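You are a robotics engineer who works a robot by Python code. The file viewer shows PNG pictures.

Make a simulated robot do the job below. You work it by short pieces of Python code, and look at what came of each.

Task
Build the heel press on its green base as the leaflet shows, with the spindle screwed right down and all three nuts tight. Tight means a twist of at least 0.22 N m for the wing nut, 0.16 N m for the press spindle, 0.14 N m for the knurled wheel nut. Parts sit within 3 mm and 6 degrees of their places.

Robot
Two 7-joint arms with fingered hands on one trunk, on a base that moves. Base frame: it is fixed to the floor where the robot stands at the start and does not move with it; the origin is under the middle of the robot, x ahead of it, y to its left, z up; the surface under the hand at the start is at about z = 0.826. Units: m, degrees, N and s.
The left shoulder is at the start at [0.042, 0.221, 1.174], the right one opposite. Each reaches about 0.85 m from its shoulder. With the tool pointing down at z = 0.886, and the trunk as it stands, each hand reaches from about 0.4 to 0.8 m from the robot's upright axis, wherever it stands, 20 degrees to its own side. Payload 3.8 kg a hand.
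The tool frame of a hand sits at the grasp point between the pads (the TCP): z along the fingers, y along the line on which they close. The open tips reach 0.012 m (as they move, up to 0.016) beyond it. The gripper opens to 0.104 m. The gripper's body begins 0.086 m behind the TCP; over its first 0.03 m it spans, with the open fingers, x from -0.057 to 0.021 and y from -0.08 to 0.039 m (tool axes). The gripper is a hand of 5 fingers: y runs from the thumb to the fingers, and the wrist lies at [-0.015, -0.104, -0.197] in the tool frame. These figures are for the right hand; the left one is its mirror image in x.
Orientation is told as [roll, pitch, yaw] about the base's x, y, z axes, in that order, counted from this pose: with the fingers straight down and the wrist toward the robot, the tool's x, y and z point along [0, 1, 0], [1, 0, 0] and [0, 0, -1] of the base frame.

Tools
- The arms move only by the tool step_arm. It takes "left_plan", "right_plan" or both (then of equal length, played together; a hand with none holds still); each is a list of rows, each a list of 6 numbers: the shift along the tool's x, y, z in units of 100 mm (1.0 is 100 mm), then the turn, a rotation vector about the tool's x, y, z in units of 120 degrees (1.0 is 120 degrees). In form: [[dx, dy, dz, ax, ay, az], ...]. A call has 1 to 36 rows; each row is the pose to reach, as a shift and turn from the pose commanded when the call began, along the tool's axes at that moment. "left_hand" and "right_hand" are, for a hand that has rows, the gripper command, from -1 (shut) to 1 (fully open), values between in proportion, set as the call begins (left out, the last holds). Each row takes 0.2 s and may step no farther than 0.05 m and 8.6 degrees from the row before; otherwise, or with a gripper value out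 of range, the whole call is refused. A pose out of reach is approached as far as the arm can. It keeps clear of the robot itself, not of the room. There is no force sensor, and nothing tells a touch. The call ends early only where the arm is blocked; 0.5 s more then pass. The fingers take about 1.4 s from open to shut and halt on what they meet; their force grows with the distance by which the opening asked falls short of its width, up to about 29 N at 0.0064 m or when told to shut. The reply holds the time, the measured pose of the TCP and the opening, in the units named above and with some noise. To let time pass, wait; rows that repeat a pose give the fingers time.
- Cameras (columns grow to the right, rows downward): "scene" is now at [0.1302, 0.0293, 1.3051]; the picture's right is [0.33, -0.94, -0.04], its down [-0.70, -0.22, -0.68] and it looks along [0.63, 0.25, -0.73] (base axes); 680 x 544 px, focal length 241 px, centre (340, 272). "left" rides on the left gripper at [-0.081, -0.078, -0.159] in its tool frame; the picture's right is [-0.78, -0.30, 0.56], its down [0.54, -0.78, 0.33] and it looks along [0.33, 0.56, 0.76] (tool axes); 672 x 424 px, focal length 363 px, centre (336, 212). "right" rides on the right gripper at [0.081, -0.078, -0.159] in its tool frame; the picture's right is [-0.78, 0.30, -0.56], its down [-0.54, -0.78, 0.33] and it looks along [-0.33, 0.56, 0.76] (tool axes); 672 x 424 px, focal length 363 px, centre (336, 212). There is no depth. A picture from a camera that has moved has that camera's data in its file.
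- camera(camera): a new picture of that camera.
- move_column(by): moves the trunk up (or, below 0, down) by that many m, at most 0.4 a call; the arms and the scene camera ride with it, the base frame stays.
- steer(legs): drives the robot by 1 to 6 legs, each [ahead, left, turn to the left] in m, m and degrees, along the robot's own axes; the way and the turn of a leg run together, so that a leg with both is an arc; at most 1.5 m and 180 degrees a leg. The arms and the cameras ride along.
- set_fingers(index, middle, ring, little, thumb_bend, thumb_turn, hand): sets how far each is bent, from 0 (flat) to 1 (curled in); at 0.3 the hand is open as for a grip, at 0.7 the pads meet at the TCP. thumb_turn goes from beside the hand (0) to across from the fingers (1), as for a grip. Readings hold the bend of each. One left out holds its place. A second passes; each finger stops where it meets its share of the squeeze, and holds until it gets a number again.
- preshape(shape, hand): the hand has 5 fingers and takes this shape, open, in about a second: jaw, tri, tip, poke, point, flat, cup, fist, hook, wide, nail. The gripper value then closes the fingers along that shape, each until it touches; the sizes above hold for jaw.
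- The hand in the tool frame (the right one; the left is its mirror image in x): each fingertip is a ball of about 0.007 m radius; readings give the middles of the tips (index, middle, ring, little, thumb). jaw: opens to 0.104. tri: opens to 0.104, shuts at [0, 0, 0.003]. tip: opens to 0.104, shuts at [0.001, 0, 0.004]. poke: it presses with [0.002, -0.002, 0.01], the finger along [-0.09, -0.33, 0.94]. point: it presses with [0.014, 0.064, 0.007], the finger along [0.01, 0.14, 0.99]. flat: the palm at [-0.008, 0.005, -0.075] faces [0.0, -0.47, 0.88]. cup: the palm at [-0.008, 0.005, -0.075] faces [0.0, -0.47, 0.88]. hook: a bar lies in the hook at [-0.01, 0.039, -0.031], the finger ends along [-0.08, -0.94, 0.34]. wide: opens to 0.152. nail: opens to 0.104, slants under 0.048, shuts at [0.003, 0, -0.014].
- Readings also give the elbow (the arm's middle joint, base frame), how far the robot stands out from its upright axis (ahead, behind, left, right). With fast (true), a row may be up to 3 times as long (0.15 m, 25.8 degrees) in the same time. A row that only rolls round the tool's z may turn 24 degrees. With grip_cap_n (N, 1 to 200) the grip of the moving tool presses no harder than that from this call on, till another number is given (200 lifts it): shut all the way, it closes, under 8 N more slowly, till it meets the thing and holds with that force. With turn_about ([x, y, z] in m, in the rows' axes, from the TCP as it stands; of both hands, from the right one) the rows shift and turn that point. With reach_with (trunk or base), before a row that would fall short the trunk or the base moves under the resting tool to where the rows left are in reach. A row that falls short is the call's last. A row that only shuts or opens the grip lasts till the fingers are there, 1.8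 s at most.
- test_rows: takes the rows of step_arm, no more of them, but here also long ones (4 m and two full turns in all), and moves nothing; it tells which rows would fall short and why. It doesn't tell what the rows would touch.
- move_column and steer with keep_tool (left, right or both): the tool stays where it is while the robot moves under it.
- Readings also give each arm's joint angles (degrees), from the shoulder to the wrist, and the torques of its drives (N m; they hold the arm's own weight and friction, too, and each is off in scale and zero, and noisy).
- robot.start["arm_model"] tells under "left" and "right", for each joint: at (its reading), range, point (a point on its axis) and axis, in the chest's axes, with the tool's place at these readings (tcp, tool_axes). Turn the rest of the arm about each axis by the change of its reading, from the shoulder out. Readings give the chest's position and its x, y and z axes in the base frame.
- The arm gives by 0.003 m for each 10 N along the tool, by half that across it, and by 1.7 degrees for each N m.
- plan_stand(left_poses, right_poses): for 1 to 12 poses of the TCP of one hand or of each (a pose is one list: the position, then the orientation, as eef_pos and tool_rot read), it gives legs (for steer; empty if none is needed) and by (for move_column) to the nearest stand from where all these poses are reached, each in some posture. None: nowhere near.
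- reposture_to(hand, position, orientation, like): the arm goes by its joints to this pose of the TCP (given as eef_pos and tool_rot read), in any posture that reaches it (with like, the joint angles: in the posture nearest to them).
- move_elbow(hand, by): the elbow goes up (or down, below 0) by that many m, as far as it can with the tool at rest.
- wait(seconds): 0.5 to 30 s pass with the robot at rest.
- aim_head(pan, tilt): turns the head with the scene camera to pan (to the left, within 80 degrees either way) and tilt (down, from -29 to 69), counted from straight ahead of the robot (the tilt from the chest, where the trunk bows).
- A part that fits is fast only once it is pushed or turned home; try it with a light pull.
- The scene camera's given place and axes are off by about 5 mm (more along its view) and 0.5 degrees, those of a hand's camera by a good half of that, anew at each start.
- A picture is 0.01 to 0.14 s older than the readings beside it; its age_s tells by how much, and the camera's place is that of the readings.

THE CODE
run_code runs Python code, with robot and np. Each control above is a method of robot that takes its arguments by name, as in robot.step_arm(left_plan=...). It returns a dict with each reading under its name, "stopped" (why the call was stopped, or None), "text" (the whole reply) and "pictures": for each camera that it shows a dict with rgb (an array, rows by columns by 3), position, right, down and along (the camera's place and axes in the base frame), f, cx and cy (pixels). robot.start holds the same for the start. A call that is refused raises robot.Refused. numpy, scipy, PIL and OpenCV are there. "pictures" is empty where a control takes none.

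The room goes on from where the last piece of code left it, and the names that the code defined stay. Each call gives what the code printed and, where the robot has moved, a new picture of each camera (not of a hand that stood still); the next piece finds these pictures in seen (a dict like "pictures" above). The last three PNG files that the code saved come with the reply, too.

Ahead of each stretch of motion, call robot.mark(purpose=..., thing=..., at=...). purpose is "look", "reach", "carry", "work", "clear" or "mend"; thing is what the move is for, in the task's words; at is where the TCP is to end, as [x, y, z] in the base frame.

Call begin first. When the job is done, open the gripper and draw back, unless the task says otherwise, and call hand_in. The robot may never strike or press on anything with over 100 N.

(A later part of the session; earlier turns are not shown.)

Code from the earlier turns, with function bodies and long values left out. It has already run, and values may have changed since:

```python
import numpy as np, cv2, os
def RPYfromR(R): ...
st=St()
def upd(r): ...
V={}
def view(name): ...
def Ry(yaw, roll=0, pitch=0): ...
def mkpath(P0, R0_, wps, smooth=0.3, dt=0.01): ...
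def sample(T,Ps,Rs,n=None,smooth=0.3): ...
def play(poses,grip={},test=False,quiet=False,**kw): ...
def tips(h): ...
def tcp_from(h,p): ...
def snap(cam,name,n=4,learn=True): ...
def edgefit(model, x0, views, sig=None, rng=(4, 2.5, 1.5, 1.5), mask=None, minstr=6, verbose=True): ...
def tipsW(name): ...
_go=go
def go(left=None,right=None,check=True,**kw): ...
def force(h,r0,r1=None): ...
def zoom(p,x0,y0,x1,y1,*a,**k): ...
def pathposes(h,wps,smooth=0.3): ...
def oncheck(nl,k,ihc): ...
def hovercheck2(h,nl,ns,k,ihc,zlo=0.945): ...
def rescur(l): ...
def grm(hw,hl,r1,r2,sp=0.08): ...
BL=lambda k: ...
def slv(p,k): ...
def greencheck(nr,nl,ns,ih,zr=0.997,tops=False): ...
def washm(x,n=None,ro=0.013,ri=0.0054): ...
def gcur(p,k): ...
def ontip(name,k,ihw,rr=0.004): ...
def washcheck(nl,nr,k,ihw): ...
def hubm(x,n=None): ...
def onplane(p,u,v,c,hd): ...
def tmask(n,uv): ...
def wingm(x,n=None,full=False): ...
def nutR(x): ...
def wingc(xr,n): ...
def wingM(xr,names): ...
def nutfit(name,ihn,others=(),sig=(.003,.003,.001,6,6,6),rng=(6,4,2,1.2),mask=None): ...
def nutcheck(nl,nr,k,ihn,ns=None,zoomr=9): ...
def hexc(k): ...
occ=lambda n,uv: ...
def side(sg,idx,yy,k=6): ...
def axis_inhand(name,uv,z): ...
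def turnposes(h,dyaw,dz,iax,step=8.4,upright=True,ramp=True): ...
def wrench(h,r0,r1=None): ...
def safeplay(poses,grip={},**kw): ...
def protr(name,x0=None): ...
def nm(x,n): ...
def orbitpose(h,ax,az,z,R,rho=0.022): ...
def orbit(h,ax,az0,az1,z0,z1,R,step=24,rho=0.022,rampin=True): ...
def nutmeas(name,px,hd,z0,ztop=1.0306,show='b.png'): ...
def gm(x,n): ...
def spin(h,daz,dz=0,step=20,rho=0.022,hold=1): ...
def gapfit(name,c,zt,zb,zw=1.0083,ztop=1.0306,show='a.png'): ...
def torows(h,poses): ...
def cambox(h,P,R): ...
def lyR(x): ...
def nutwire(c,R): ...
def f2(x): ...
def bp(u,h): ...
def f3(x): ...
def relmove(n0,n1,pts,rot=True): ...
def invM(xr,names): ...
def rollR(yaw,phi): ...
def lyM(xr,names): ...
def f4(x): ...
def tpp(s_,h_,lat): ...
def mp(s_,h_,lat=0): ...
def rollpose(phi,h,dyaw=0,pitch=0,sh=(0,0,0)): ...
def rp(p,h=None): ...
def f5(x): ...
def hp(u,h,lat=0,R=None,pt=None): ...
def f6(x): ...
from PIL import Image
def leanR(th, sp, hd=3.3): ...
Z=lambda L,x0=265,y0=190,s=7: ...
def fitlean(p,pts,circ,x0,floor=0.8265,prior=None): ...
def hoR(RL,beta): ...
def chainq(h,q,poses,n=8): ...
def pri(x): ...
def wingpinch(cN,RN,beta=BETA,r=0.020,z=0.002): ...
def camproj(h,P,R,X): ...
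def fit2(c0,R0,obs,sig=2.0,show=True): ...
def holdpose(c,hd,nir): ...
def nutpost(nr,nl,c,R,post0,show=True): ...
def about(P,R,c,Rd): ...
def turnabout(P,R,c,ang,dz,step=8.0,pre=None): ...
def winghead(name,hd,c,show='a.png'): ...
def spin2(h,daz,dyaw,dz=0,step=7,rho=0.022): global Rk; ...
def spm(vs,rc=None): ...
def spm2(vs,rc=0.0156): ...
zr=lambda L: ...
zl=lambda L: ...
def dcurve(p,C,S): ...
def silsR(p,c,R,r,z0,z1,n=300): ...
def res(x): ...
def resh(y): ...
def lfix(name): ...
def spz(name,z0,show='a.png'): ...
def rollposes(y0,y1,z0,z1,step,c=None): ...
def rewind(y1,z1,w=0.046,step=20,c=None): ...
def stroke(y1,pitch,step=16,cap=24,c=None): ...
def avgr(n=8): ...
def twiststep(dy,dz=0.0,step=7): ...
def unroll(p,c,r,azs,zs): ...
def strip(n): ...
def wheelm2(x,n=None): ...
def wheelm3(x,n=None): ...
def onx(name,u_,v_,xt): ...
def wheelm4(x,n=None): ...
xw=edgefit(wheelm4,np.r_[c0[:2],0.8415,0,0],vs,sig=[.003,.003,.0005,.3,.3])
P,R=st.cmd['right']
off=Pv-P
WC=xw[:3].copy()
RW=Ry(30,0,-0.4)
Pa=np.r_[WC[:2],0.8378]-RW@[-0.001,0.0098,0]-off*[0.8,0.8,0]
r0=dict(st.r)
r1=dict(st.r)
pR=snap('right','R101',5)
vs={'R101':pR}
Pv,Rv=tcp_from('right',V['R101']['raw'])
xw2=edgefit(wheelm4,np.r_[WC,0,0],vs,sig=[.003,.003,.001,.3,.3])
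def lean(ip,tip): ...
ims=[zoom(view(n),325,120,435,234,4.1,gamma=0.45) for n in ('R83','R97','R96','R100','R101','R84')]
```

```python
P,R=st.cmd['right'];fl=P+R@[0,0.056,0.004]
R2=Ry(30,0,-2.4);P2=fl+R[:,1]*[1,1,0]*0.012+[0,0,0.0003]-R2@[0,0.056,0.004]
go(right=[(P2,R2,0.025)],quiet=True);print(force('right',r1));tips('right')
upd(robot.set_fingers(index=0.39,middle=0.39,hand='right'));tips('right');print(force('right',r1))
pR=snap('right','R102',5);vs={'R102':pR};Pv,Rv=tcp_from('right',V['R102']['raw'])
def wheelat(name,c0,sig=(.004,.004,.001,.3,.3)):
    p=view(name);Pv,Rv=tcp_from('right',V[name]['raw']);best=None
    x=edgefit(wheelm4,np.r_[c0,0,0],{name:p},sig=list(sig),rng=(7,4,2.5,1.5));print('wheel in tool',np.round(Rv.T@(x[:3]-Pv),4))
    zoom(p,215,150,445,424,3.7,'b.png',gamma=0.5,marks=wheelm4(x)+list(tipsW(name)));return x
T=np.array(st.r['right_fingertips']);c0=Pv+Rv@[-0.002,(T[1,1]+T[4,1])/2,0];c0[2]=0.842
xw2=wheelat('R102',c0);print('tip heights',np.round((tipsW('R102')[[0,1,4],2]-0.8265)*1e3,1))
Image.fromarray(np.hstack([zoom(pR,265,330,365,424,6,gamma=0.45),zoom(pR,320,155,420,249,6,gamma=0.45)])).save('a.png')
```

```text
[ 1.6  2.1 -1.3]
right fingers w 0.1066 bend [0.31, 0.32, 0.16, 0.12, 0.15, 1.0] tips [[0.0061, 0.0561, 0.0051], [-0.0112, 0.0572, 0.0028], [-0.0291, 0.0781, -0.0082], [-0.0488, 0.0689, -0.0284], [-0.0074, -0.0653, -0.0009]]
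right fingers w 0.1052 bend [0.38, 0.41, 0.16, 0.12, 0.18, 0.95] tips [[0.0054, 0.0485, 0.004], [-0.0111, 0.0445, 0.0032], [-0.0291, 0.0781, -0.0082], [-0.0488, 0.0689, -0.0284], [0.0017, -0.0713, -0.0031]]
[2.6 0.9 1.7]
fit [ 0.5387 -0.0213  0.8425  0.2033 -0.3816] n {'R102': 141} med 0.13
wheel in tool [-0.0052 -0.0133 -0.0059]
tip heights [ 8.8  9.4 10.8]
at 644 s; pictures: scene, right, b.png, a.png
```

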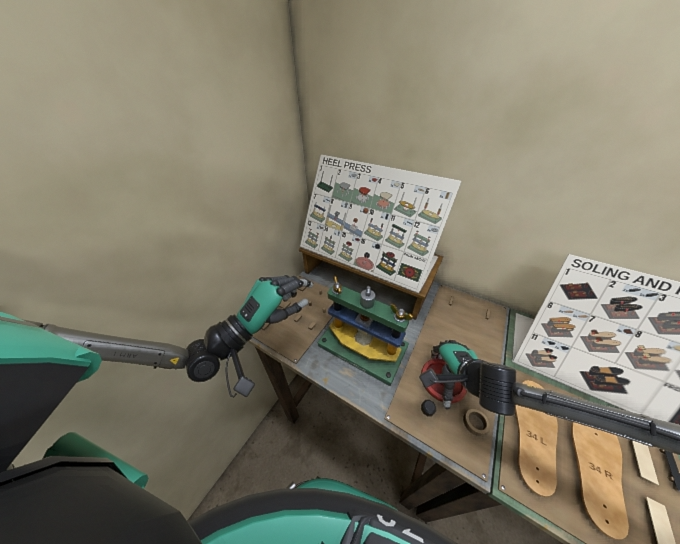

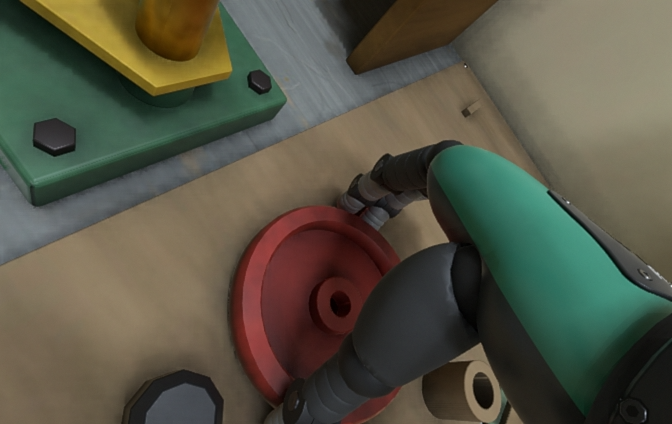

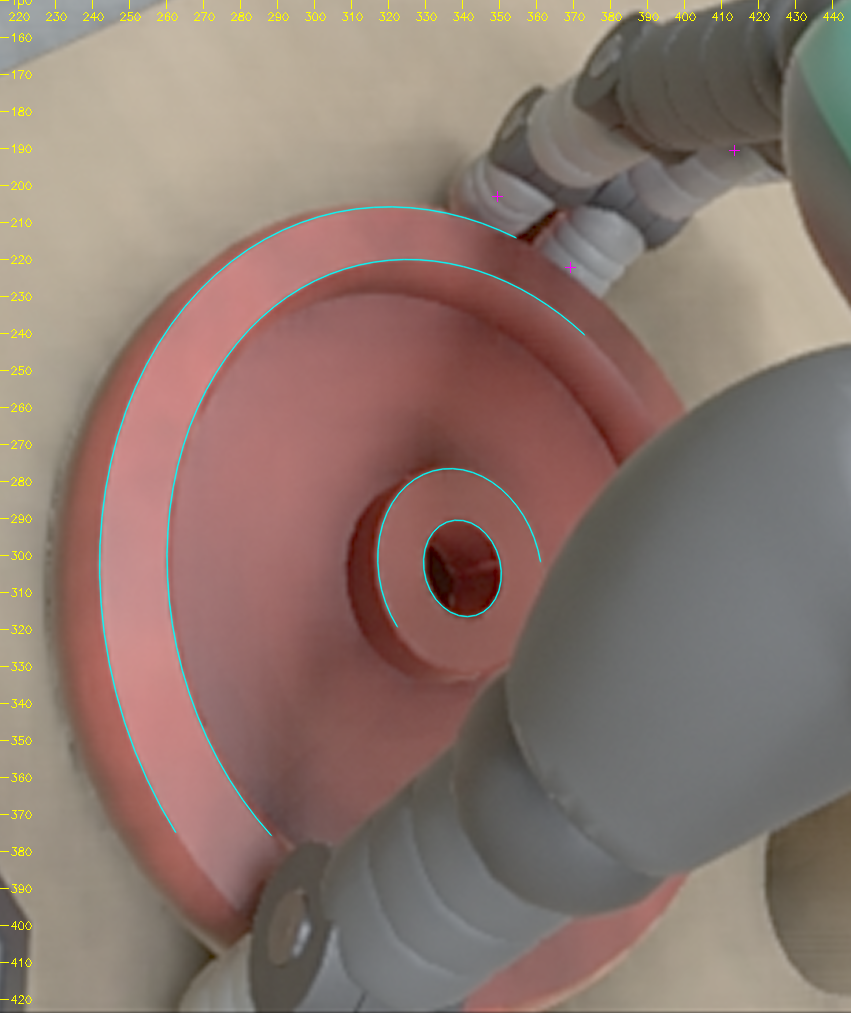

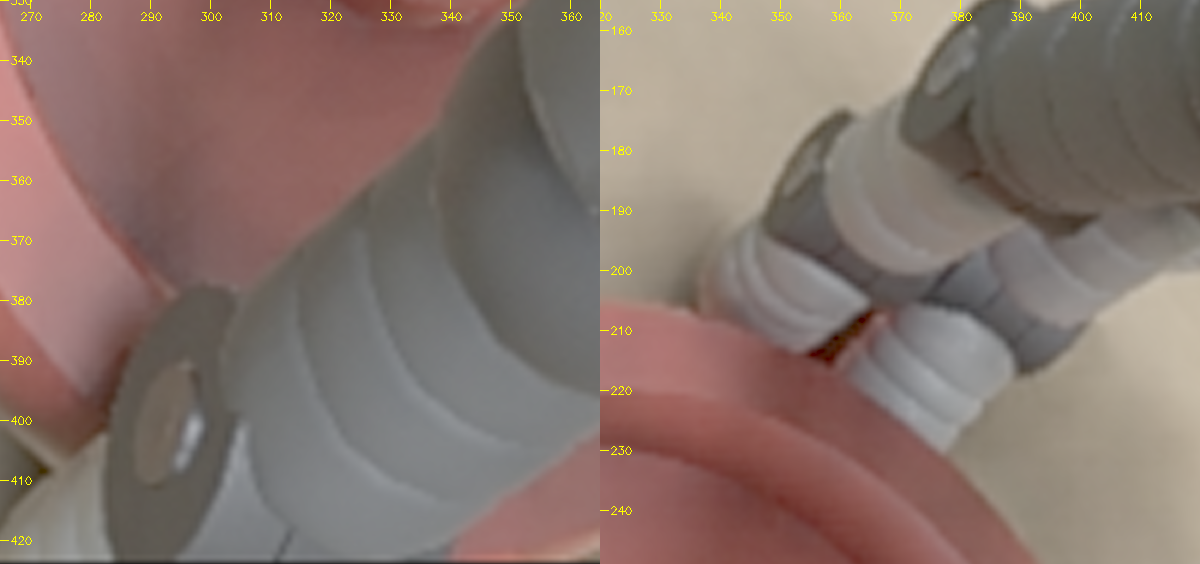

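```python
upd(robot.set_fingers(thumb_bend=0.7,hand='right'));tips('right');print(force('right',r1))
pR=snap('right','R103',5);Pv,Rv=tcp_from('right',V['R103']['raw'])
T=np.array(st.r['right_fingertips']);c0=Pv+Rv@[-0.004,(T[1,1]+T[4,1])/2,0];c0[2]=0.842
xw2=wheelat('R103',c0);print('tip heights',np.round((tipsW('R103')[[0,1,4],2]-0.8265)*1e3,1))
Image.fromarray(np.hstack([zoom(pR,265,330,365,424,6,gamma=0.45),zoom(pR,320,155,420,249,6,gamma=0.45)])).save('a.png')
```

```text
right fingers w 0.1002 bend [0.38, 0.37, 0.16, 0.12, 0.16, 0.95] tips [[0.0059, 0.0482, 0.0039], [-0.0119, 0.0501, 0.0052], [-0.0291, 0.0781, -0.0082], [-0.0488, 0.0689, -0.0284], [0.0029, -0.0669, -0.0002]]
[1.2 1.1 4.5]
fit [ 0.5427 -0.0172  0.8414 -0.0132 -0.162 ] n {'R103': 143} med 0.16
wheel in tool [-0.0056 -0.0091 -0.005 ]
tip heights [8.4 7.2 7.8]
at 645 s; pictures: scene, right, b.png, a.png
```

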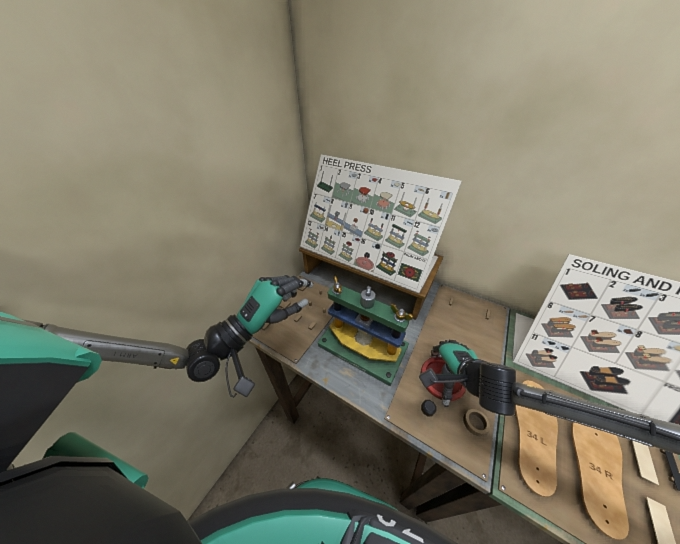

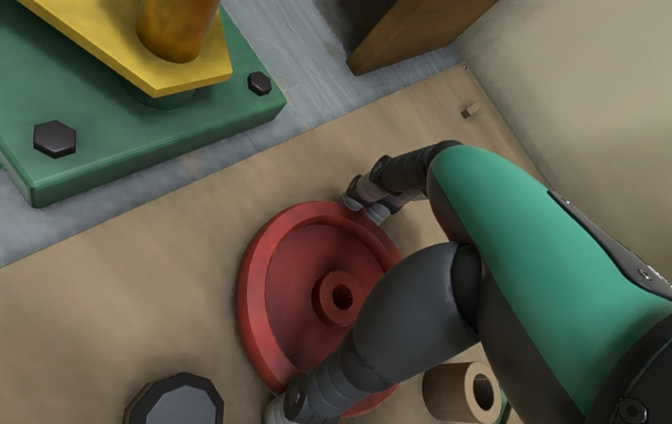

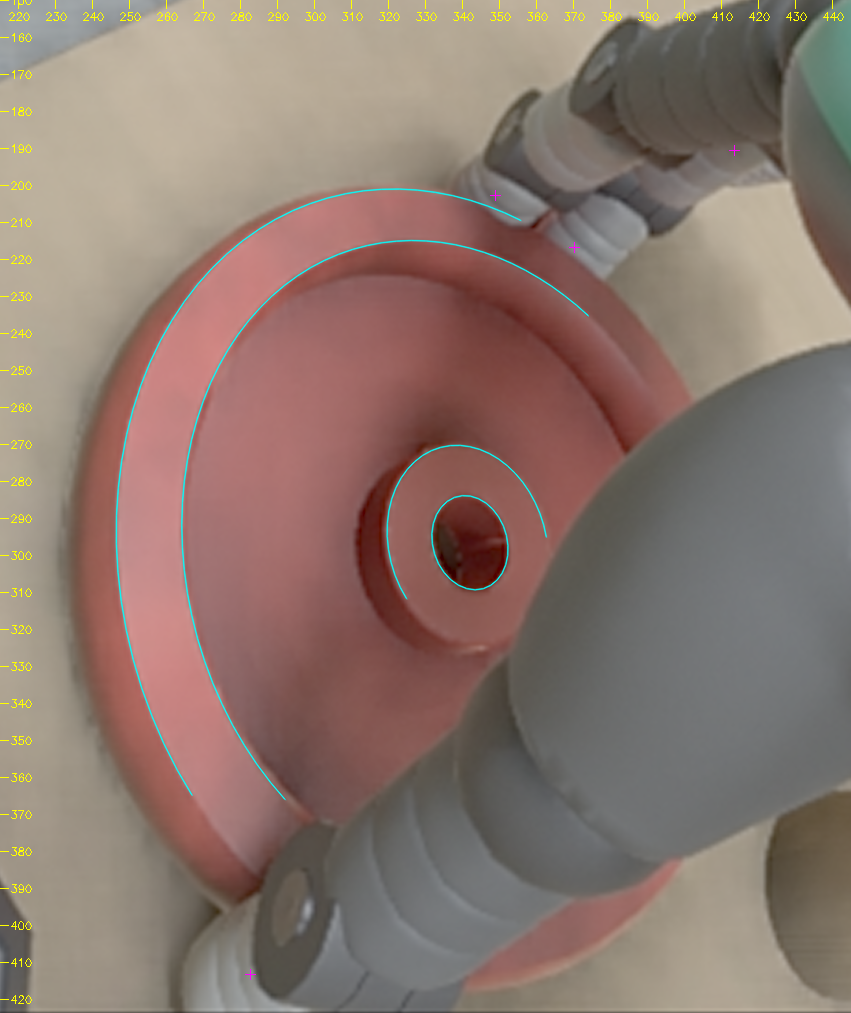

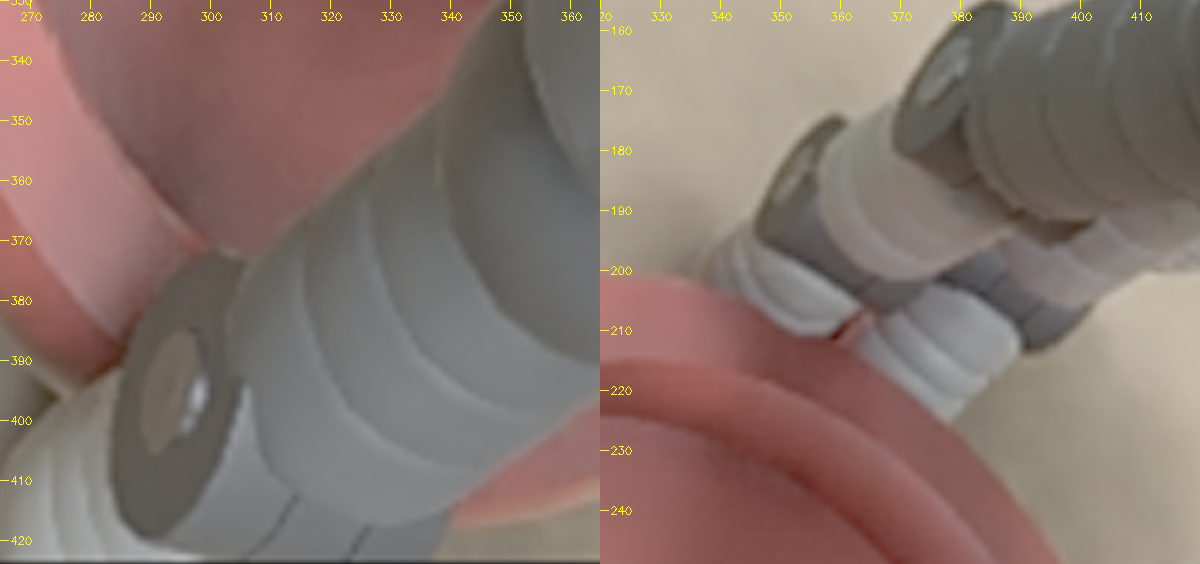

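```python
ip=onx('R103',294,394,0.0124);print(ip,lean(ip,V['R103']['tips'][4]))
P,R=st.cmd['right'];r2=dict(st.r)
go(right=[(P+[0,0,0.007],None,0.008)],quiet=True);tips('right');print(force('right',r1))
pR=snap('right','R104',5);Pv,Rv=tcp_from('right',V['R104']['raw'])
T=np.array(st.r['right_fingertips']);c0=Pv+Rv@[-0.0056,-0.009,-0.0035]
xw3=wheelat('R104',c0,sig=(.004,.004,.003,3,3));print('tip heights',np.round((tipsW('R104')[[0,1,4],2]-0.8265)*1e3,1))
Image.fromarray(np.hstack([zoom(pR,265,330,365,424,6,gamma=0.45),zoom(pR,320,155,420,249,6,gamma=0.45)])).save('a.png')
```

```text
[ 12.4 -61.6 -23. ] 13.1
right fingers w 0.0979 bend [0.4, 0.4, 0.16, 0.12, 0.17, 0.95] tips [[0.0058, 0.0448, 0.0045], [-0.0109, 0.046, 0.0036], [-0.0291, 0.0781, -0.0082], [-0.0488, 0.0689, -0.0284], [0.0029, -0.0677, -0.0019]]
[ 1.6  1.3 -1.1]
fit [ 0.5404 -0.0229  0.845   1.8202 -3.7349] n {'R104': 143} med 0.13
wheel in tool [-0.0065 -0.0133 -0.0014]
tip heights [14.9 15.8 16.8]
at 647 s; pictures: scene, right, b.png, a.png
```

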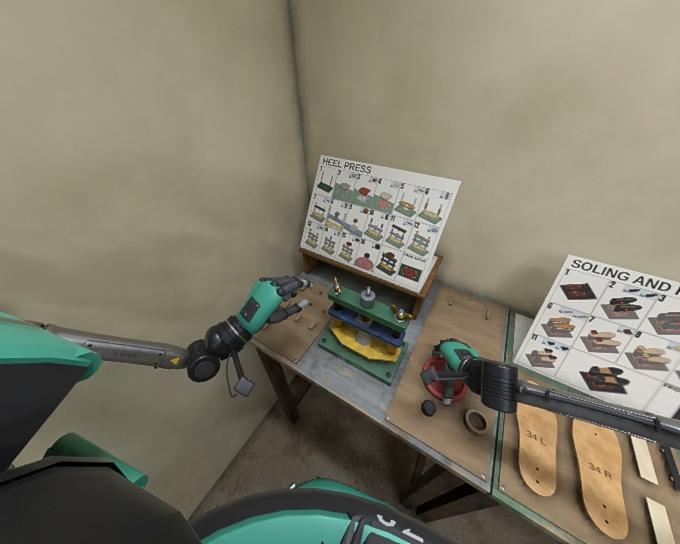

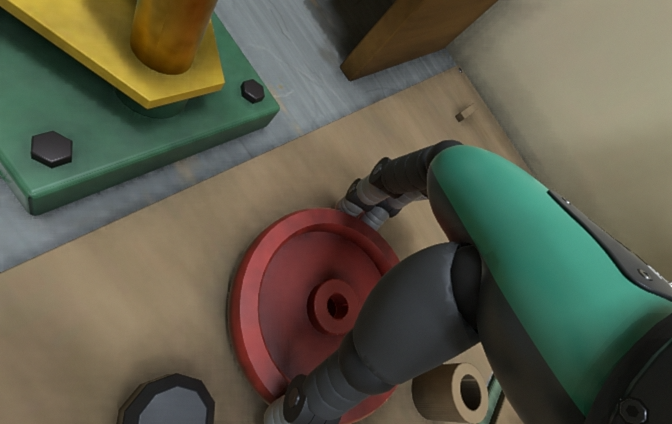

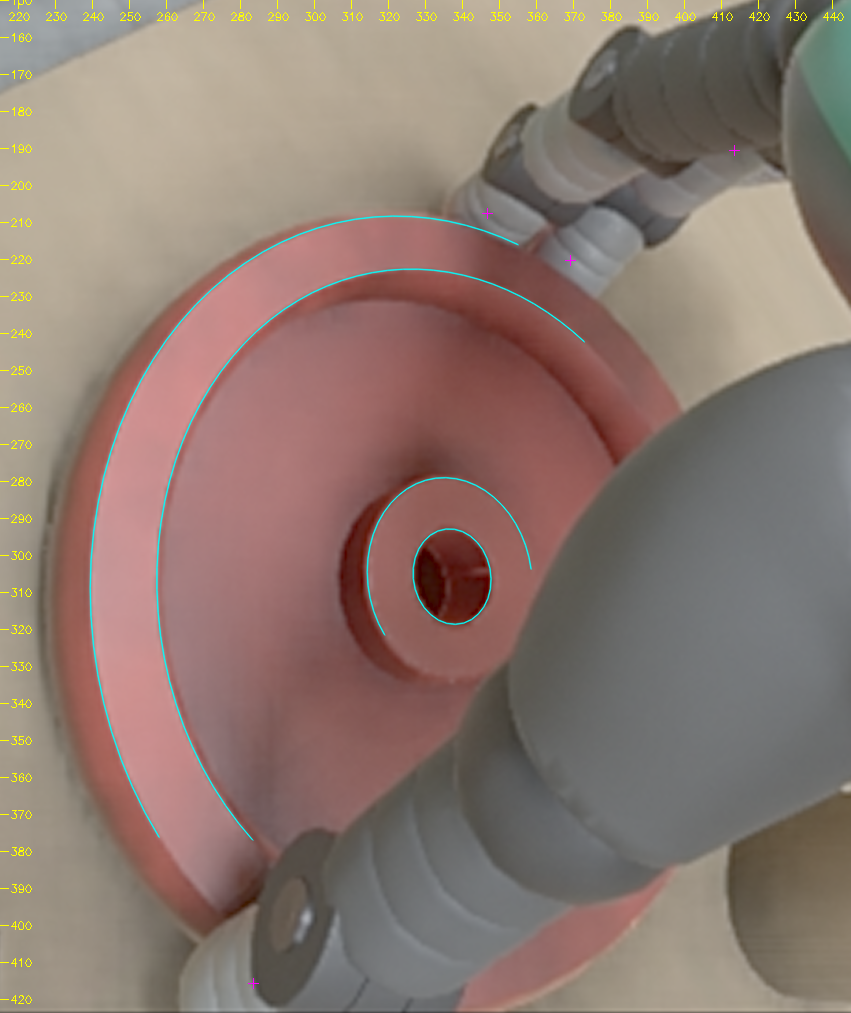

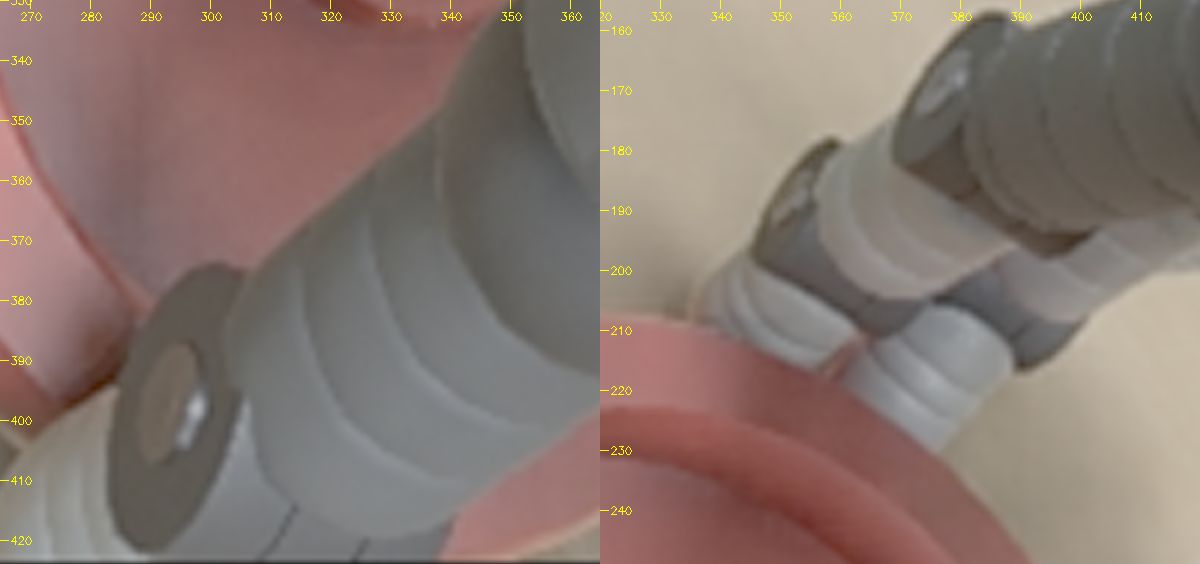

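```python
P,R=st.cmd['right']
go(right=[(P-[0,0,0.0055],None,0.015)],quiet=True);tips('right');print(force('right',r1))
for n,px,pp_ in (('R96',(385.5,137),(405,127)),('R97',(366,162),(388,150))):
    ip=onx(n,*px,0.014);print(n,'index DIP',ip,'PIP',onx(n,*pp_,0.015),'tips',np.round(V[n]['tips']*1e3,1).tolist(),'lean',lean(ip,V[n]['tips'][0]))
zoom(view('R96'),360,105,460,215,9,'a.png',gamma=0.45,marks=list(tipsW('R96')))
pR=snap('right','R105',4);Pv,Rv=tcp_from('right',V['R105']['raw'])
xw3=wheelat('R105',np.r_[xw3[:2],0.842],sig=(.004,.004,.003,3,3))
```

```text
right fingers w 0.0988 bend [0.4, 0.4, 0.16, 0.12, 0.16, 0.95] tips [[0.0058, 0.0448, 0.0045], [-0.0109, 0.046, 0.0036], [-0.0291, 0.0781, -0.0082], [-0.0488, 0.0689, -0.0284], [0.0022, -0.069, -0.0016]]
[0.6 0.7 4.5]
R96 index DIP [ 14.   75.8 -29.2] PIP [ 15.   68.8 -48. ] tips [[6.8, 82.1, -14.4], [-11.3, 79.3, -10.7], [-29.1, 73.2, -12.6], [-47.8, 68.6, -28.5], [0.3, -82.9, -14.2]] lean 23.1
R97 index DIP [ 14.   63.7 -16.4] PIP [ 15.   57.9 -38.4] tips [[6.1, 66.4, -1.9], [-10.8, 67.1, -1.0], [-27.1, 68.2, -4.9], [-44.0, 64.9, -24.4], [-0.2, -67.0, -2.4]] lean 10.5
fit [ 0.5403 -0.0212  0.843   0.8264 -1.6631] n {'R105': 142} med 0.13
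wheel in tool [-0.0069 -0.0131 -0.003 ]
at 648 s; pictures: scene, right, a.png, b.png
```

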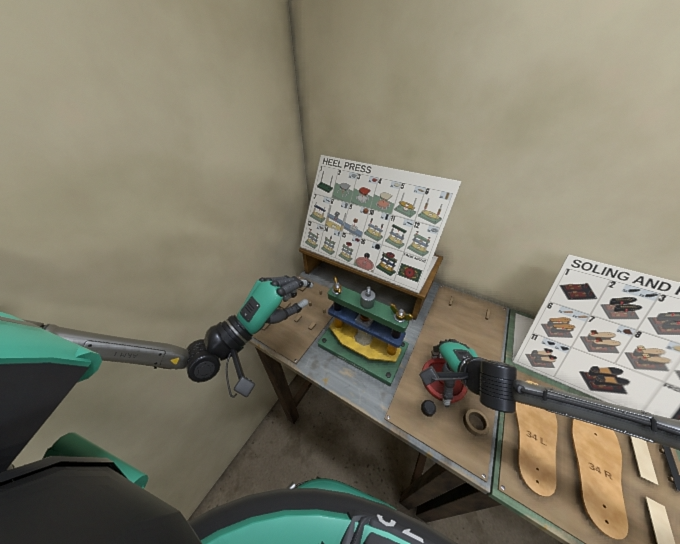

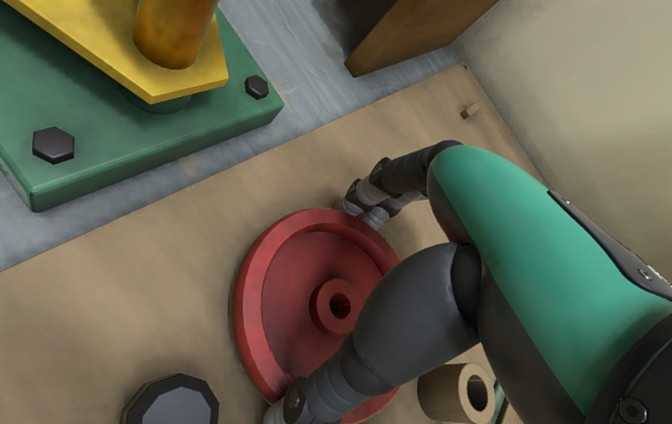

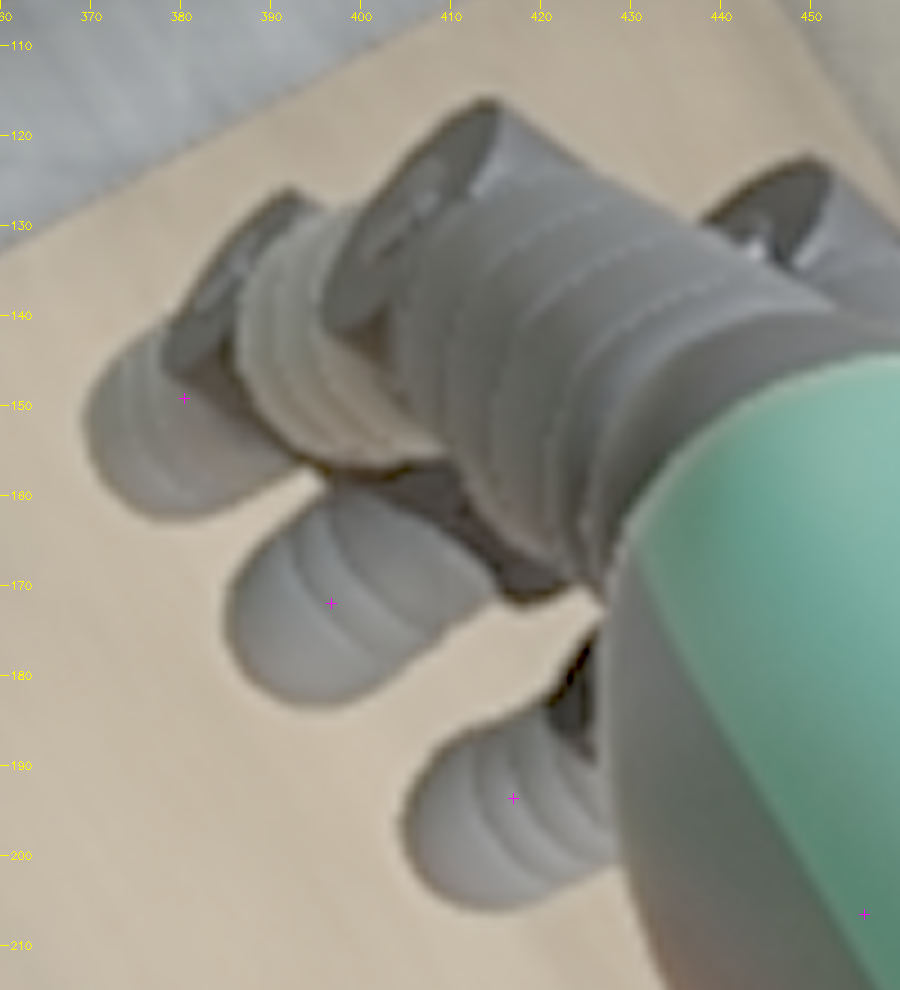

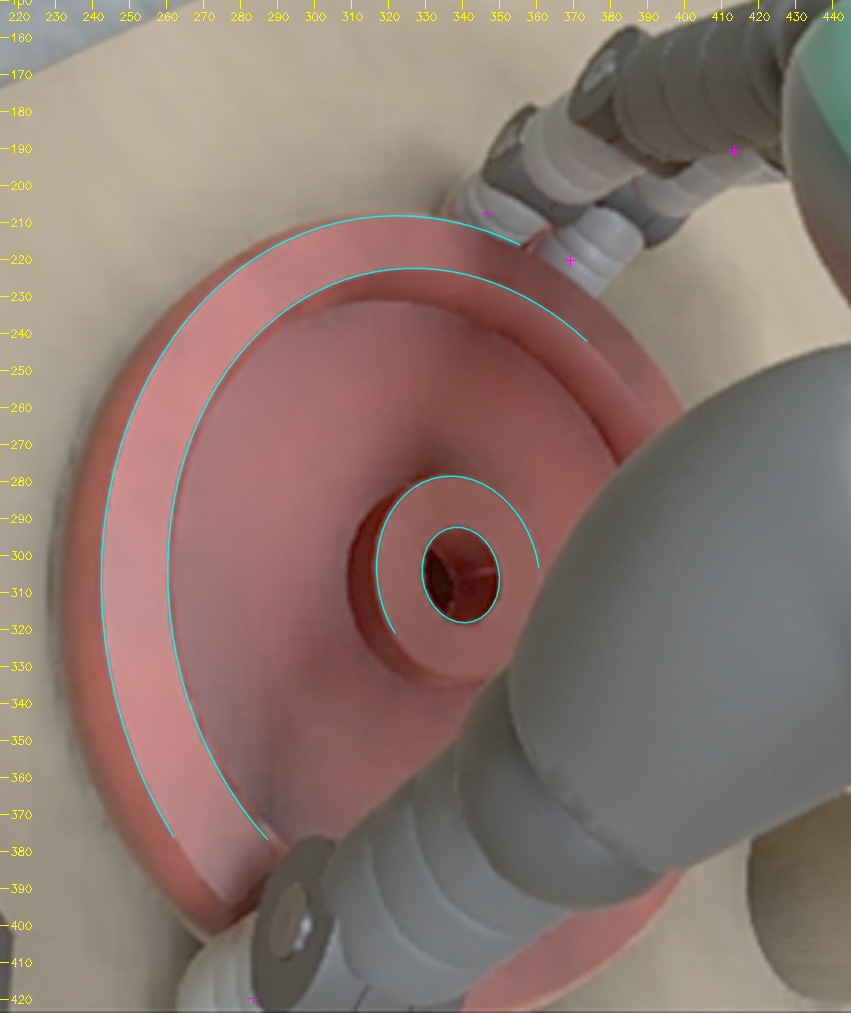

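```python
print(len(st.log))
for h in ('left','right'):
    prev=None
    for t_,cm,r_ in st.log:
        if h not in cm: continue
        P_=np.array(r_[h+'_eef_pos'])
        if prev is not None:
            d=P_-np.array(prev[h+'_eef_pos']);w=r_[h+'_width']
            if d[2]>0.004 and d[2]<0.07 and np.hypot(*d[:2])<0.012 and abs(w-prev[h+'_width'])<0.004 and prev[h+'_eef_pos'][2]<0.9 and w>0.003:
                try: print(h,'t',t_,np.round(P_,3),'w',w,r_[h+'_shape'],'dz %.3f'%d[2],'F',force(h,prev,r_), 'vs before close',force(h,pp_,r_))
                except Exception as ex: print(ex)
        pp_=prev;prev=r_
```

```text
263
left t 20.9 [0.495 0.486 0.863] w 0.0509 tri dz 0.021 F [-0.4 -0.6 -0.5] vs before close [ 0.7 -0.4 -1.5]
left t 28.5 [0.512 0.199 0.891] w 0.0758 tri dz 0.030 F [-0.4 -0.3  0.2] vs before close [-1.2 -0.4  2.8]
left t 44.1 [0.514 0.198 0.889] w 0.074 tri dz 0.029 F [ 0.5 -0.2  0.2] vs before close [-0.3  0.9 -0.6]
left t 51.4 [0.404 0.481 0.862] w 0.0508 tri dz 0.022 F [-0.1 -0.4 -1. ] vs before close [ 0.3 -0.1 -1. ]
left t 59.2 [0.514 0.2   0.89 ] w 0.0733 tri dz 0.029 F [-1.7  0.3  2.2] vs before close [-0.6  0.3 -2.5]
left t 331.5 [0.42  0.388 0.897] w 0.0091 tri dz 0.059 F [-0.6  0.1 -2.2] vs before close [-0.2 -1.5 -3.2]
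left t 393.0 [0.471 0.444 0.898] w 0.0095 tri dz 0.059 F [-0.2  0.3 -1. ] vs before close [-0.5  1.1 -0.7]
left t 433.4 [0.429 0.366 0.86 ] w 0.059 tip dz 0.019 F [-0.4  0.1 -0.2] vs before close [-0.7  0.3 -0. ]
left t 480.8 [0.442 0.481 0.853] w 0.0062 tip dz 0.009 F [ 0.8  0.3 -1.9] vs before close [ 0.2 -0.1 -0.7]
right t 93.3 [ 0.818 -0.024  0.865] w 0.0877 tri dz 0.025 F [-0.4  0.1 -3.8] vs before close [ 0.7  0.6 -5. ]
right t 159.7 [ 0.726 -0.025  0.863] w 0.0374 tri dz 0.025 F [ 1.8 -0.4 -7. ] vs before close [-1.  -0.  -4.3]
right t 182.0 [ 0.486 -0.107  0.921] w 0.0311 tri dz 0.042 F [-0.7 -0.9 -0.8] vs before close [ 0.1 -0.7 -3.9]
right t 208.1 [ 0.624 -0.088  0.888] w 0.017 tri dz 0.050 F [-0.5 -1.7 -6. ] vs before close [-0.1 -0.8 -3.8]
right t 542.1 [ 0.574 -0.104  0.9  ] w 0.021 tri dz 0.014 F [-2.  -1.9 -1.3] vs before close [-0.  -0.5 -1.6]
at 648 s; pictures: none, as the robot has not moved
```

```python
import inspect
p=snap('right','R106',4,learn=False)
from PIL import Image
Image.fromarray(np.clip(p['rgb'],0,255).astype(np.uint8)).resize((1344,848),Image.LANCZOS).save('a.png')
s=snap('scene','S50',4)
Image.fromarray(np.clip(s['rgb'],0,255).astype(np.uint8)).resize((1360,1088),Image.LANCZOS).save('b.png')
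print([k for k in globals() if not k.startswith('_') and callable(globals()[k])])
```

```text
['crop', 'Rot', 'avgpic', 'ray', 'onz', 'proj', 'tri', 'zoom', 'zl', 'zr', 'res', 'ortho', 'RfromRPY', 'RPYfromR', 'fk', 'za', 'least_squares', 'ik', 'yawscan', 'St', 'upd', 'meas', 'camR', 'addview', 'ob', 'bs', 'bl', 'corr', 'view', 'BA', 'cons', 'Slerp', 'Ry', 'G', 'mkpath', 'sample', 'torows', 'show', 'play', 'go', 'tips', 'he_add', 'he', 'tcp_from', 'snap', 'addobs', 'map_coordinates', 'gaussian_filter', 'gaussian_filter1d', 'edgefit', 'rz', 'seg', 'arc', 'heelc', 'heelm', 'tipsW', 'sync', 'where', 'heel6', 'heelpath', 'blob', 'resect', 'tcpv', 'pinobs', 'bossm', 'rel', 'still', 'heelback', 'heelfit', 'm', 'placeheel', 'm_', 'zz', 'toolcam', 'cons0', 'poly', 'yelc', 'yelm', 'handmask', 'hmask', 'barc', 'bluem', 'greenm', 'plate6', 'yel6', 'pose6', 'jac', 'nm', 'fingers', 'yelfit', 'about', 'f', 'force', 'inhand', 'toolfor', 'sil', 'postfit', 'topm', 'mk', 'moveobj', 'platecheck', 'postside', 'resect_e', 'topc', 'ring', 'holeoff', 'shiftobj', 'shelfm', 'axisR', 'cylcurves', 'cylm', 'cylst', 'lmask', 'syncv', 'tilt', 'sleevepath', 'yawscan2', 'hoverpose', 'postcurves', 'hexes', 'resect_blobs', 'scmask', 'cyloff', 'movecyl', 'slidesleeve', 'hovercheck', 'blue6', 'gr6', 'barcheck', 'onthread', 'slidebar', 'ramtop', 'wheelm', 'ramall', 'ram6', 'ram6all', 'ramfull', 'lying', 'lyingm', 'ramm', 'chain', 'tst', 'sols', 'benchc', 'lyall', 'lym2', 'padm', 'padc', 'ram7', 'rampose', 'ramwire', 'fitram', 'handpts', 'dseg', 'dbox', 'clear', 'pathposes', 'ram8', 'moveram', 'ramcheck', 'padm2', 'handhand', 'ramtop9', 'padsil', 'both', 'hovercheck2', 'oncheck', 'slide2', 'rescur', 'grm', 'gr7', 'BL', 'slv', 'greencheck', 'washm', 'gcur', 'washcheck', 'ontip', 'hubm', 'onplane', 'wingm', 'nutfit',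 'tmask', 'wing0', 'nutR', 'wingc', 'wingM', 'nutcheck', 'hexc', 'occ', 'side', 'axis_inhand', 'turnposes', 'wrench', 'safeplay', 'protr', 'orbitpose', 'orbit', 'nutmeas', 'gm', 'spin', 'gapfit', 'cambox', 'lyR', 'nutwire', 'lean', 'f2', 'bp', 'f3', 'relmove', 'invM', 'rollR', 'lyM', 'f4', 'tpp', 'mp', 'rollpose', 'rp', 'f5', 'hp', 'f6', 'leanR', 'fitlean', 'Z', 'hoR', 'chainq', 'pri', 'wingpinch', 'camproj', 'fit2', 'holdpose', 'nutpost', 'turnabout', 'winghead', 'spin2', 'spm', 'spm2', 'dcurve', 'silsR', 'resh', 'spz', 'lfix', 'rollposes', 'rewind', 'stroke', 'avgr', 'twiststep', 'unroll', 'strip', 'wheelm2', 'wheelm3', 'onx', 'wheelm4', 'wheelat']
at 648 s; pictures: a.png, b.png
```

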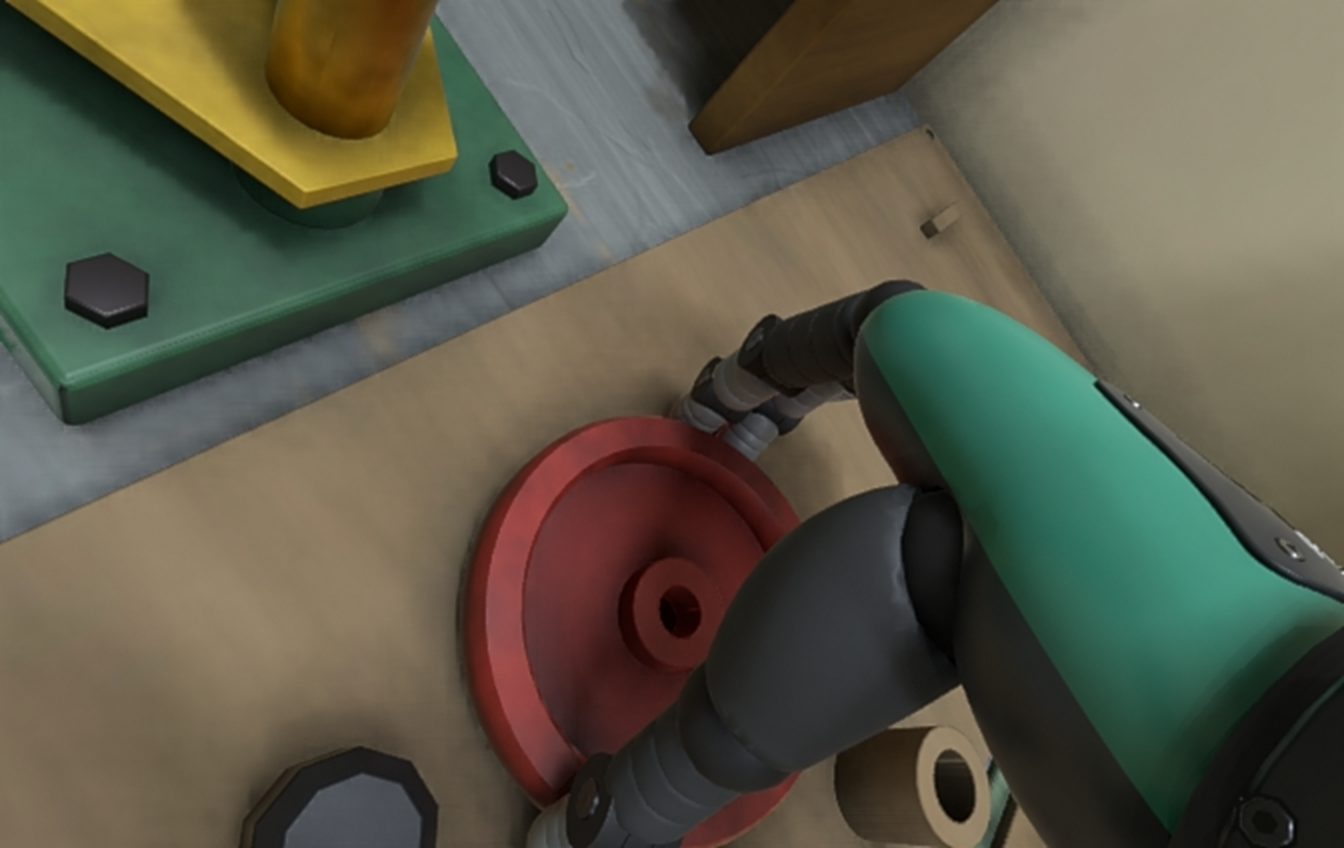

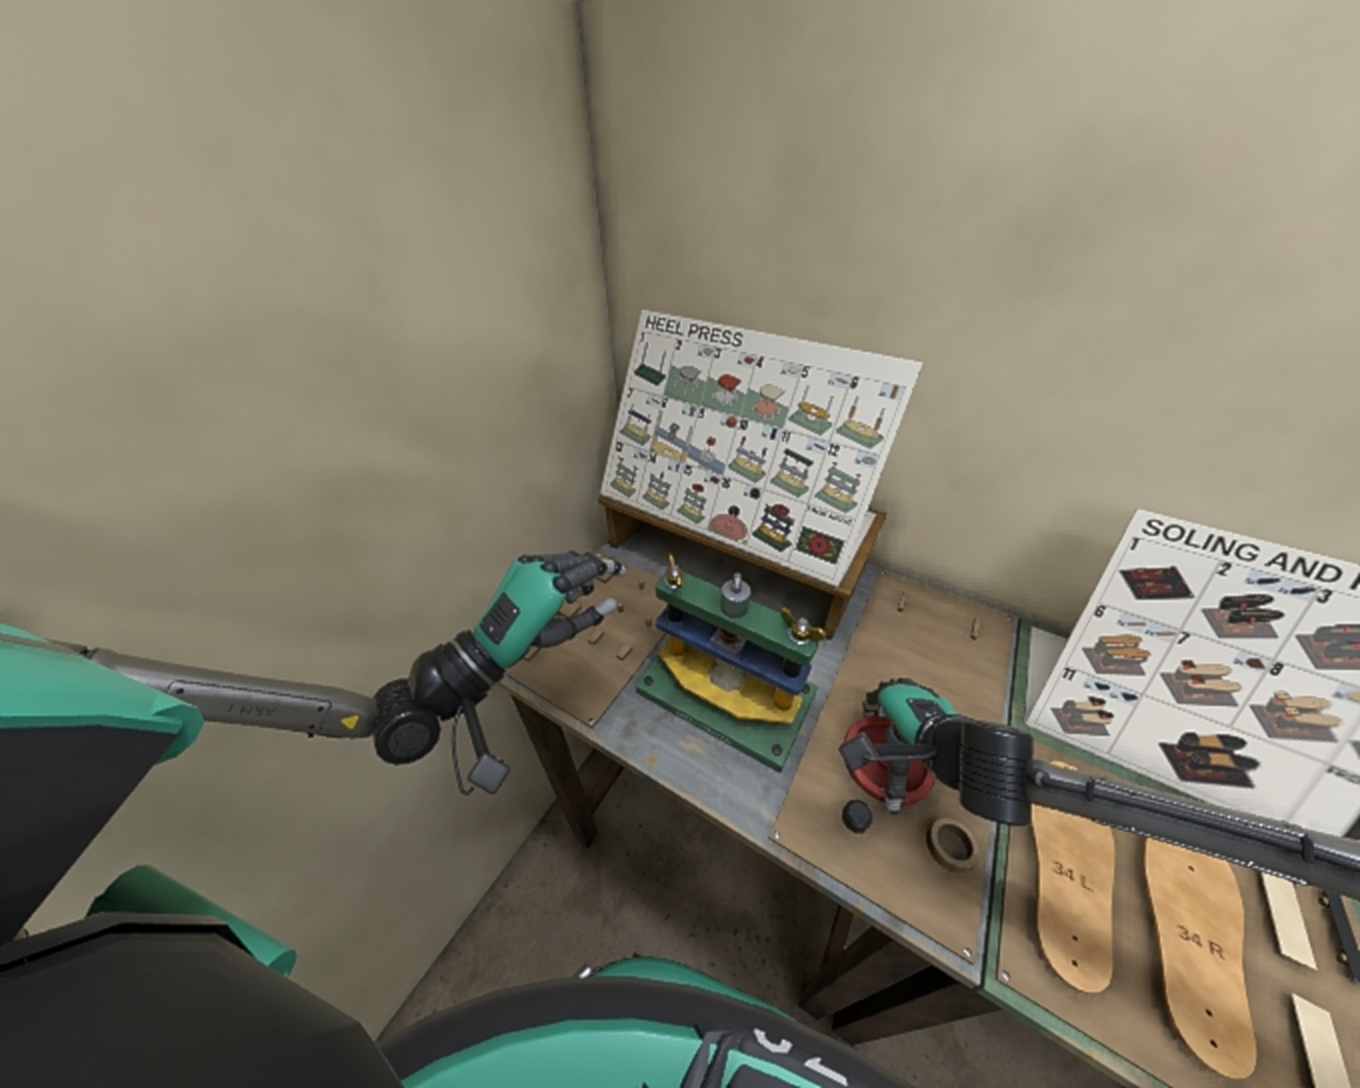

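```python
print(type(st.log),len(st.log),type(st.log[-1]))
e=st.log[-1]
print(e.keys() if isinstance(e,dict) else e)
import collections
cnt=collections.Counter()
for e in st.log:
    if isinstance(e,dict):
        for h in ('left','right'):
            cnt[(h,e.get(h+'_shape'))]+=1
print(cnt)
last=None
for e in st.log:
    if not isinstance(e,dict): continue
    for h in ('left','right'):
        if e.get(h+'_shape')=='nail':
            tp=np.array(e[h+'_fingertips'])*1000
            key=(h,round(e[h+'_width'],3),round(e[h+'_eef_pos'][2],3))
            if key!=last:
                print(e['t'],h,'w',e[h+'_width'],'P',e[h+'_eef_pos'],e[h+'_tool_rot'],'idx',tp[0],'th',tp[4],e[h+'_bend'])
            last=key
```

```text
<class 'list'> 263 <class 'tuple'>
(648.1, {'right': (array([ 0.54837874, -0.00908125,  0.83760201]), array([[-0.5       ,  0.86526575,  0.03626538],
       [ 0.8660254 ,  0.49956142,  0.02093783],
       [-0.        ,  0.04187565, -0.99912283]]))}, {'stopped': None, 't': 648.1, 'left_eef_pos': [0.4292, 0.3009, 1.0503], 'left_tool_rot': [-0.1, -65.9, -11.8], 'left_width': 0.0319, 'left_shape': 'tip', 'left_bend': [0.58, 0.93, 0.95, 0.96, 0.58, 1.0], 'left_fingertips': [[0.0001, 0.0219, 0.0038], [0.0091, -0.0043, -0.0468], [0.025, -0.0069, -0.0546], [0.0359, -0.0087, -0.0619], [-0.0003, -0.0234, 0.0028]], 'left_joint angles': [72.5, 85.6, -126.0, 122.9, -98.7, -60.2, 157.7], 'left_joint torques': [5.95, 3.37, 5.85, 2.62, -0.3, -1.07, 0.01], 'left_elbow': [0.0187, 0.4841, 1.2674], 'right_eef_pos': [0.5492, -0.0092, 0.8392], 'right_tool_rot': [0.1, -1.9, 30.0], 'right_width': 0.0988, 'right_shape': 'fingers', 'right_bend': [0.4, 0.4, 0.16, 0.12, 0.16, 0.95], 'right_fingertips': [[0.0058, 0.0448, 0.0045], [-0.0109, 0.046, 0.0036], [-0.0291, 0.0781, -0.0082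], [-0.0488, 0.0689, -0.0284], [0.0022, -0.069, -0.0016]], 'right_joint angles': [70.3, 44.0, -112.3, 105.6, 16.3, -46.9, 85.4], 'right_joint torques': [15.49, 1.75, 7.49, 2.54, -0.39, 0.13, 0.15], 'right_elbow': [0.4196, -0.3549, 1.2076], "right joints allow a turn about the tool's z of": [140.0, -50.0], 'trunk travel left (down, up)': [-0.37, 0.086], 'robot x, y, heading': [0.0967, -0.0199, 14.9], 'stands out': [0.533, 0.392, 0.579, 0.479], 'chest position': [0.0745, -0.0261, 1.3005], 'chest axes': [[0.9667, 0.2552, -0.0208], [-0.2552, 0.9669, -0.0002], [0.02, 0.0055, 0.9998]], 'head pan, tilt': [19.5, 40.9]})
Counter()
at 648 s; pictures: none, as the robot has not moved
```

```python
cnt=collections.Counter()
for t,c,e in st.log:
    for h in ('left','right'):
        cnt[(h,e.get(h+'_shape'))]+=1
print(cnt)
last={}
for t,c,e in st.log:
    for h in ('left','right'):
        if e.get(h+'_shape')=='nail':
            tp=np.round(np.array(e[h+'_fingertips'])*1000,1)
            key=(round(e[h+'_width'],3),round(e[h+'_eef_pos'][2],3))
            if key!=last.get(h):
                print(e['t'],h,'w',e[h+'_width'],'P',e[h+'_eef_pos'],e[h+'_tool_rot'],'idx',tp[0],'th',tp[4],e[h+'_bend'])
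            last[h]=key
```

```text
Counter({('right', 'tri'): 202, ('left', 'tri'): 148, ('left', 'tip'): 88, ('right', 'jaw'): 29, ('left', 'poke'): 16, ('left', 'nail'): 11, ('right', 'poke'): 10, ('right', 'tip'): 9, ('right', 'fingers'): 8, ('right', 'wide'): 5})
305.5 left w 0.0353 P [0.5762, 0.3572, 0.8554] [0.0, 0.1, -50.3] idx [ -2.4  25.4 -13.9] th [ -2.3 -26.3 -15.2] [0.67, 0.93, 0.95, 0.96, 0.46, 1.0]
307.4 left w 0.0353 P [0.5804, 0.3616, 0.825] [-0.1, 0.1, -49.7] idx [ -2.4  25.4 -13.9] th [ -2.3 -26.3 -15.2] [0.67, 0.93, 0.95, 0.96, 0.46, 1.0]
308.4 left w 0.0356 P [0.5813, 0.3603, 0.8198] [-0.2, 0.1, -49.7] idx [ -2.4  25.4 -13.9] th [ -2.3 -26.3 -15.2] [0.67, 0.93, 0.95, 0.96, 0.46, 1.0]
309.1 left w 0.0358 P [0.5815, 0.3611, 0.8189] [-0.1, 0.0, -49.7] idx [ -2.4  25.4 -13.9] th [ -2.3 -26.3 -15.2] [0.68, 0.93, 0.95, 0.96, 0.46, 1.0]
309.8 left w 0.0263 P [0.5815, 0.3599, 0.8192] [-0.1, 0.0, -49.7] idx [ -1.7  17.8 -14. ] th [ -2.3 -20.6 -15.2] [0.72, 0.93, 0.95, 0.96, 0.5, 1.0]
311.3 left w 0.0177 P [0.5798, 0.3601, 0.8369] [-0.1, 0.1, -49.7] idx [ -3.3  15.7 -12.9] th [ -2.2 -19.2 -13.7] [0.72, 0.99, 1.0, 1.0, 0.5, 1.0]
315.4 left w 0.0182 P [0.5122, 0.2757, 1.0324] [-0.1, 0.1, -49.7] idx [ -3.3  15.7 -12.9] th [ -2.5 -18.1 -14.6] [0.72, 1.0, 1.0, 1.0, 0.5, 1.0]
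316.9 left w 0.0182 P [0.5127, 0.2748, 1.0217] [-0.1, 0.1, -49.7] idx [ -3.3  15.7 -12.9] th [ -1.6 -18.9 -14. ] [0.72, 1.0, 1.0, 1.0, 0.5, 1.0]
318.3 left w 0.0183 P [0.5128, 0.2759, 1.0069] [-0.2, 0.1, -49.7] idx [ -2.4  15.6 -13.8] th [ -1.6 -18.9 -14. ] [0.73, 1.0, 1.0, 1.0, 0.5, 1.0]
319.8 left w 0.0406 P [0.512, 0.2758, 1.0068] [-0.1, 0.1, -49.7] idx [ -2.5  26.3 -13.6] th [ -1.4 -27.7 -14.9] [0.64, 0.93, 0.95, 0.97, 0.43, 1.0]
323.6 left w 0.0406 P [0.4118, 0.3888, 0.9055] [0.1, 0.1, 46.4] idx [ -2.5  26.3 -13.6] th [ -1.8 -28.1 -15.6] [0.64, 0.93, 0.95, 0.96, 0.43, 1.0]
at 648 s; pictures: none, as the robot has not moved
```

```python
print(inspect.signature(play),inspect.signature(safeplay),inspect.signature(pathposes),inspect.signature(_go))
R30=Ry(30)
Ph=np.array([0.5415,-0.0235,0.870])
robot.mark(purpose='mend',thing='red wheel',at=[float(v) for v in Ph])
P0,R0=st.cmd['right']
pl=mkpath(P0,R0,[(P0+[0,0,0.012],R30,0.04),(Ph,R30,0.05)])
n=int(np.ceil((pl[0][-1]+0.3)/0.2))
poses=[(P0,R0)]*3+list(sample(*pl,n=n,smooth=0.3))
for p_,r_ in poses: print(np.round(p_,4),np.round(RPYfromR(r_),1))
```

```text
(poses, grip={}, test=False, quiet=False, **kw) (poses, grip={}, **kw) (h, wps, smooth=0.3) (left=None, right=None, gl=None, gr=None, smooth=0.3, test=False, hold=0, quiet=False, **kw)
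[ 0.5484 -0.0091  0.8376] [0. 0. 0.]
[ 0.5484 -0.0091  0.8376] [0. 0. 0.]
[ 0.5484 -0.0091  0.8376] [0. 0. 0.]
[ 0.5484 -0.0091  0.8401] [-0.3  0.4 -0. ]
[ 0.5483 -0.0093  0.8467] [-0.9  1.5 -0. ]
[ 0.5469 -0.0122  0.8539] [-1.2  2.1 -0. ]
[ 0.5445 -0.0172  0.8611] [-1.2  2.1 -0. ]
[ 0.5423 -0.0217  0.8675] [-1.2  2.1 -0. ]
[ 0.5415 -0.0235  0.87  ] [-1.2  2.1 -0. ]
at 648 s; pictures: none, as the robot has not moved
```

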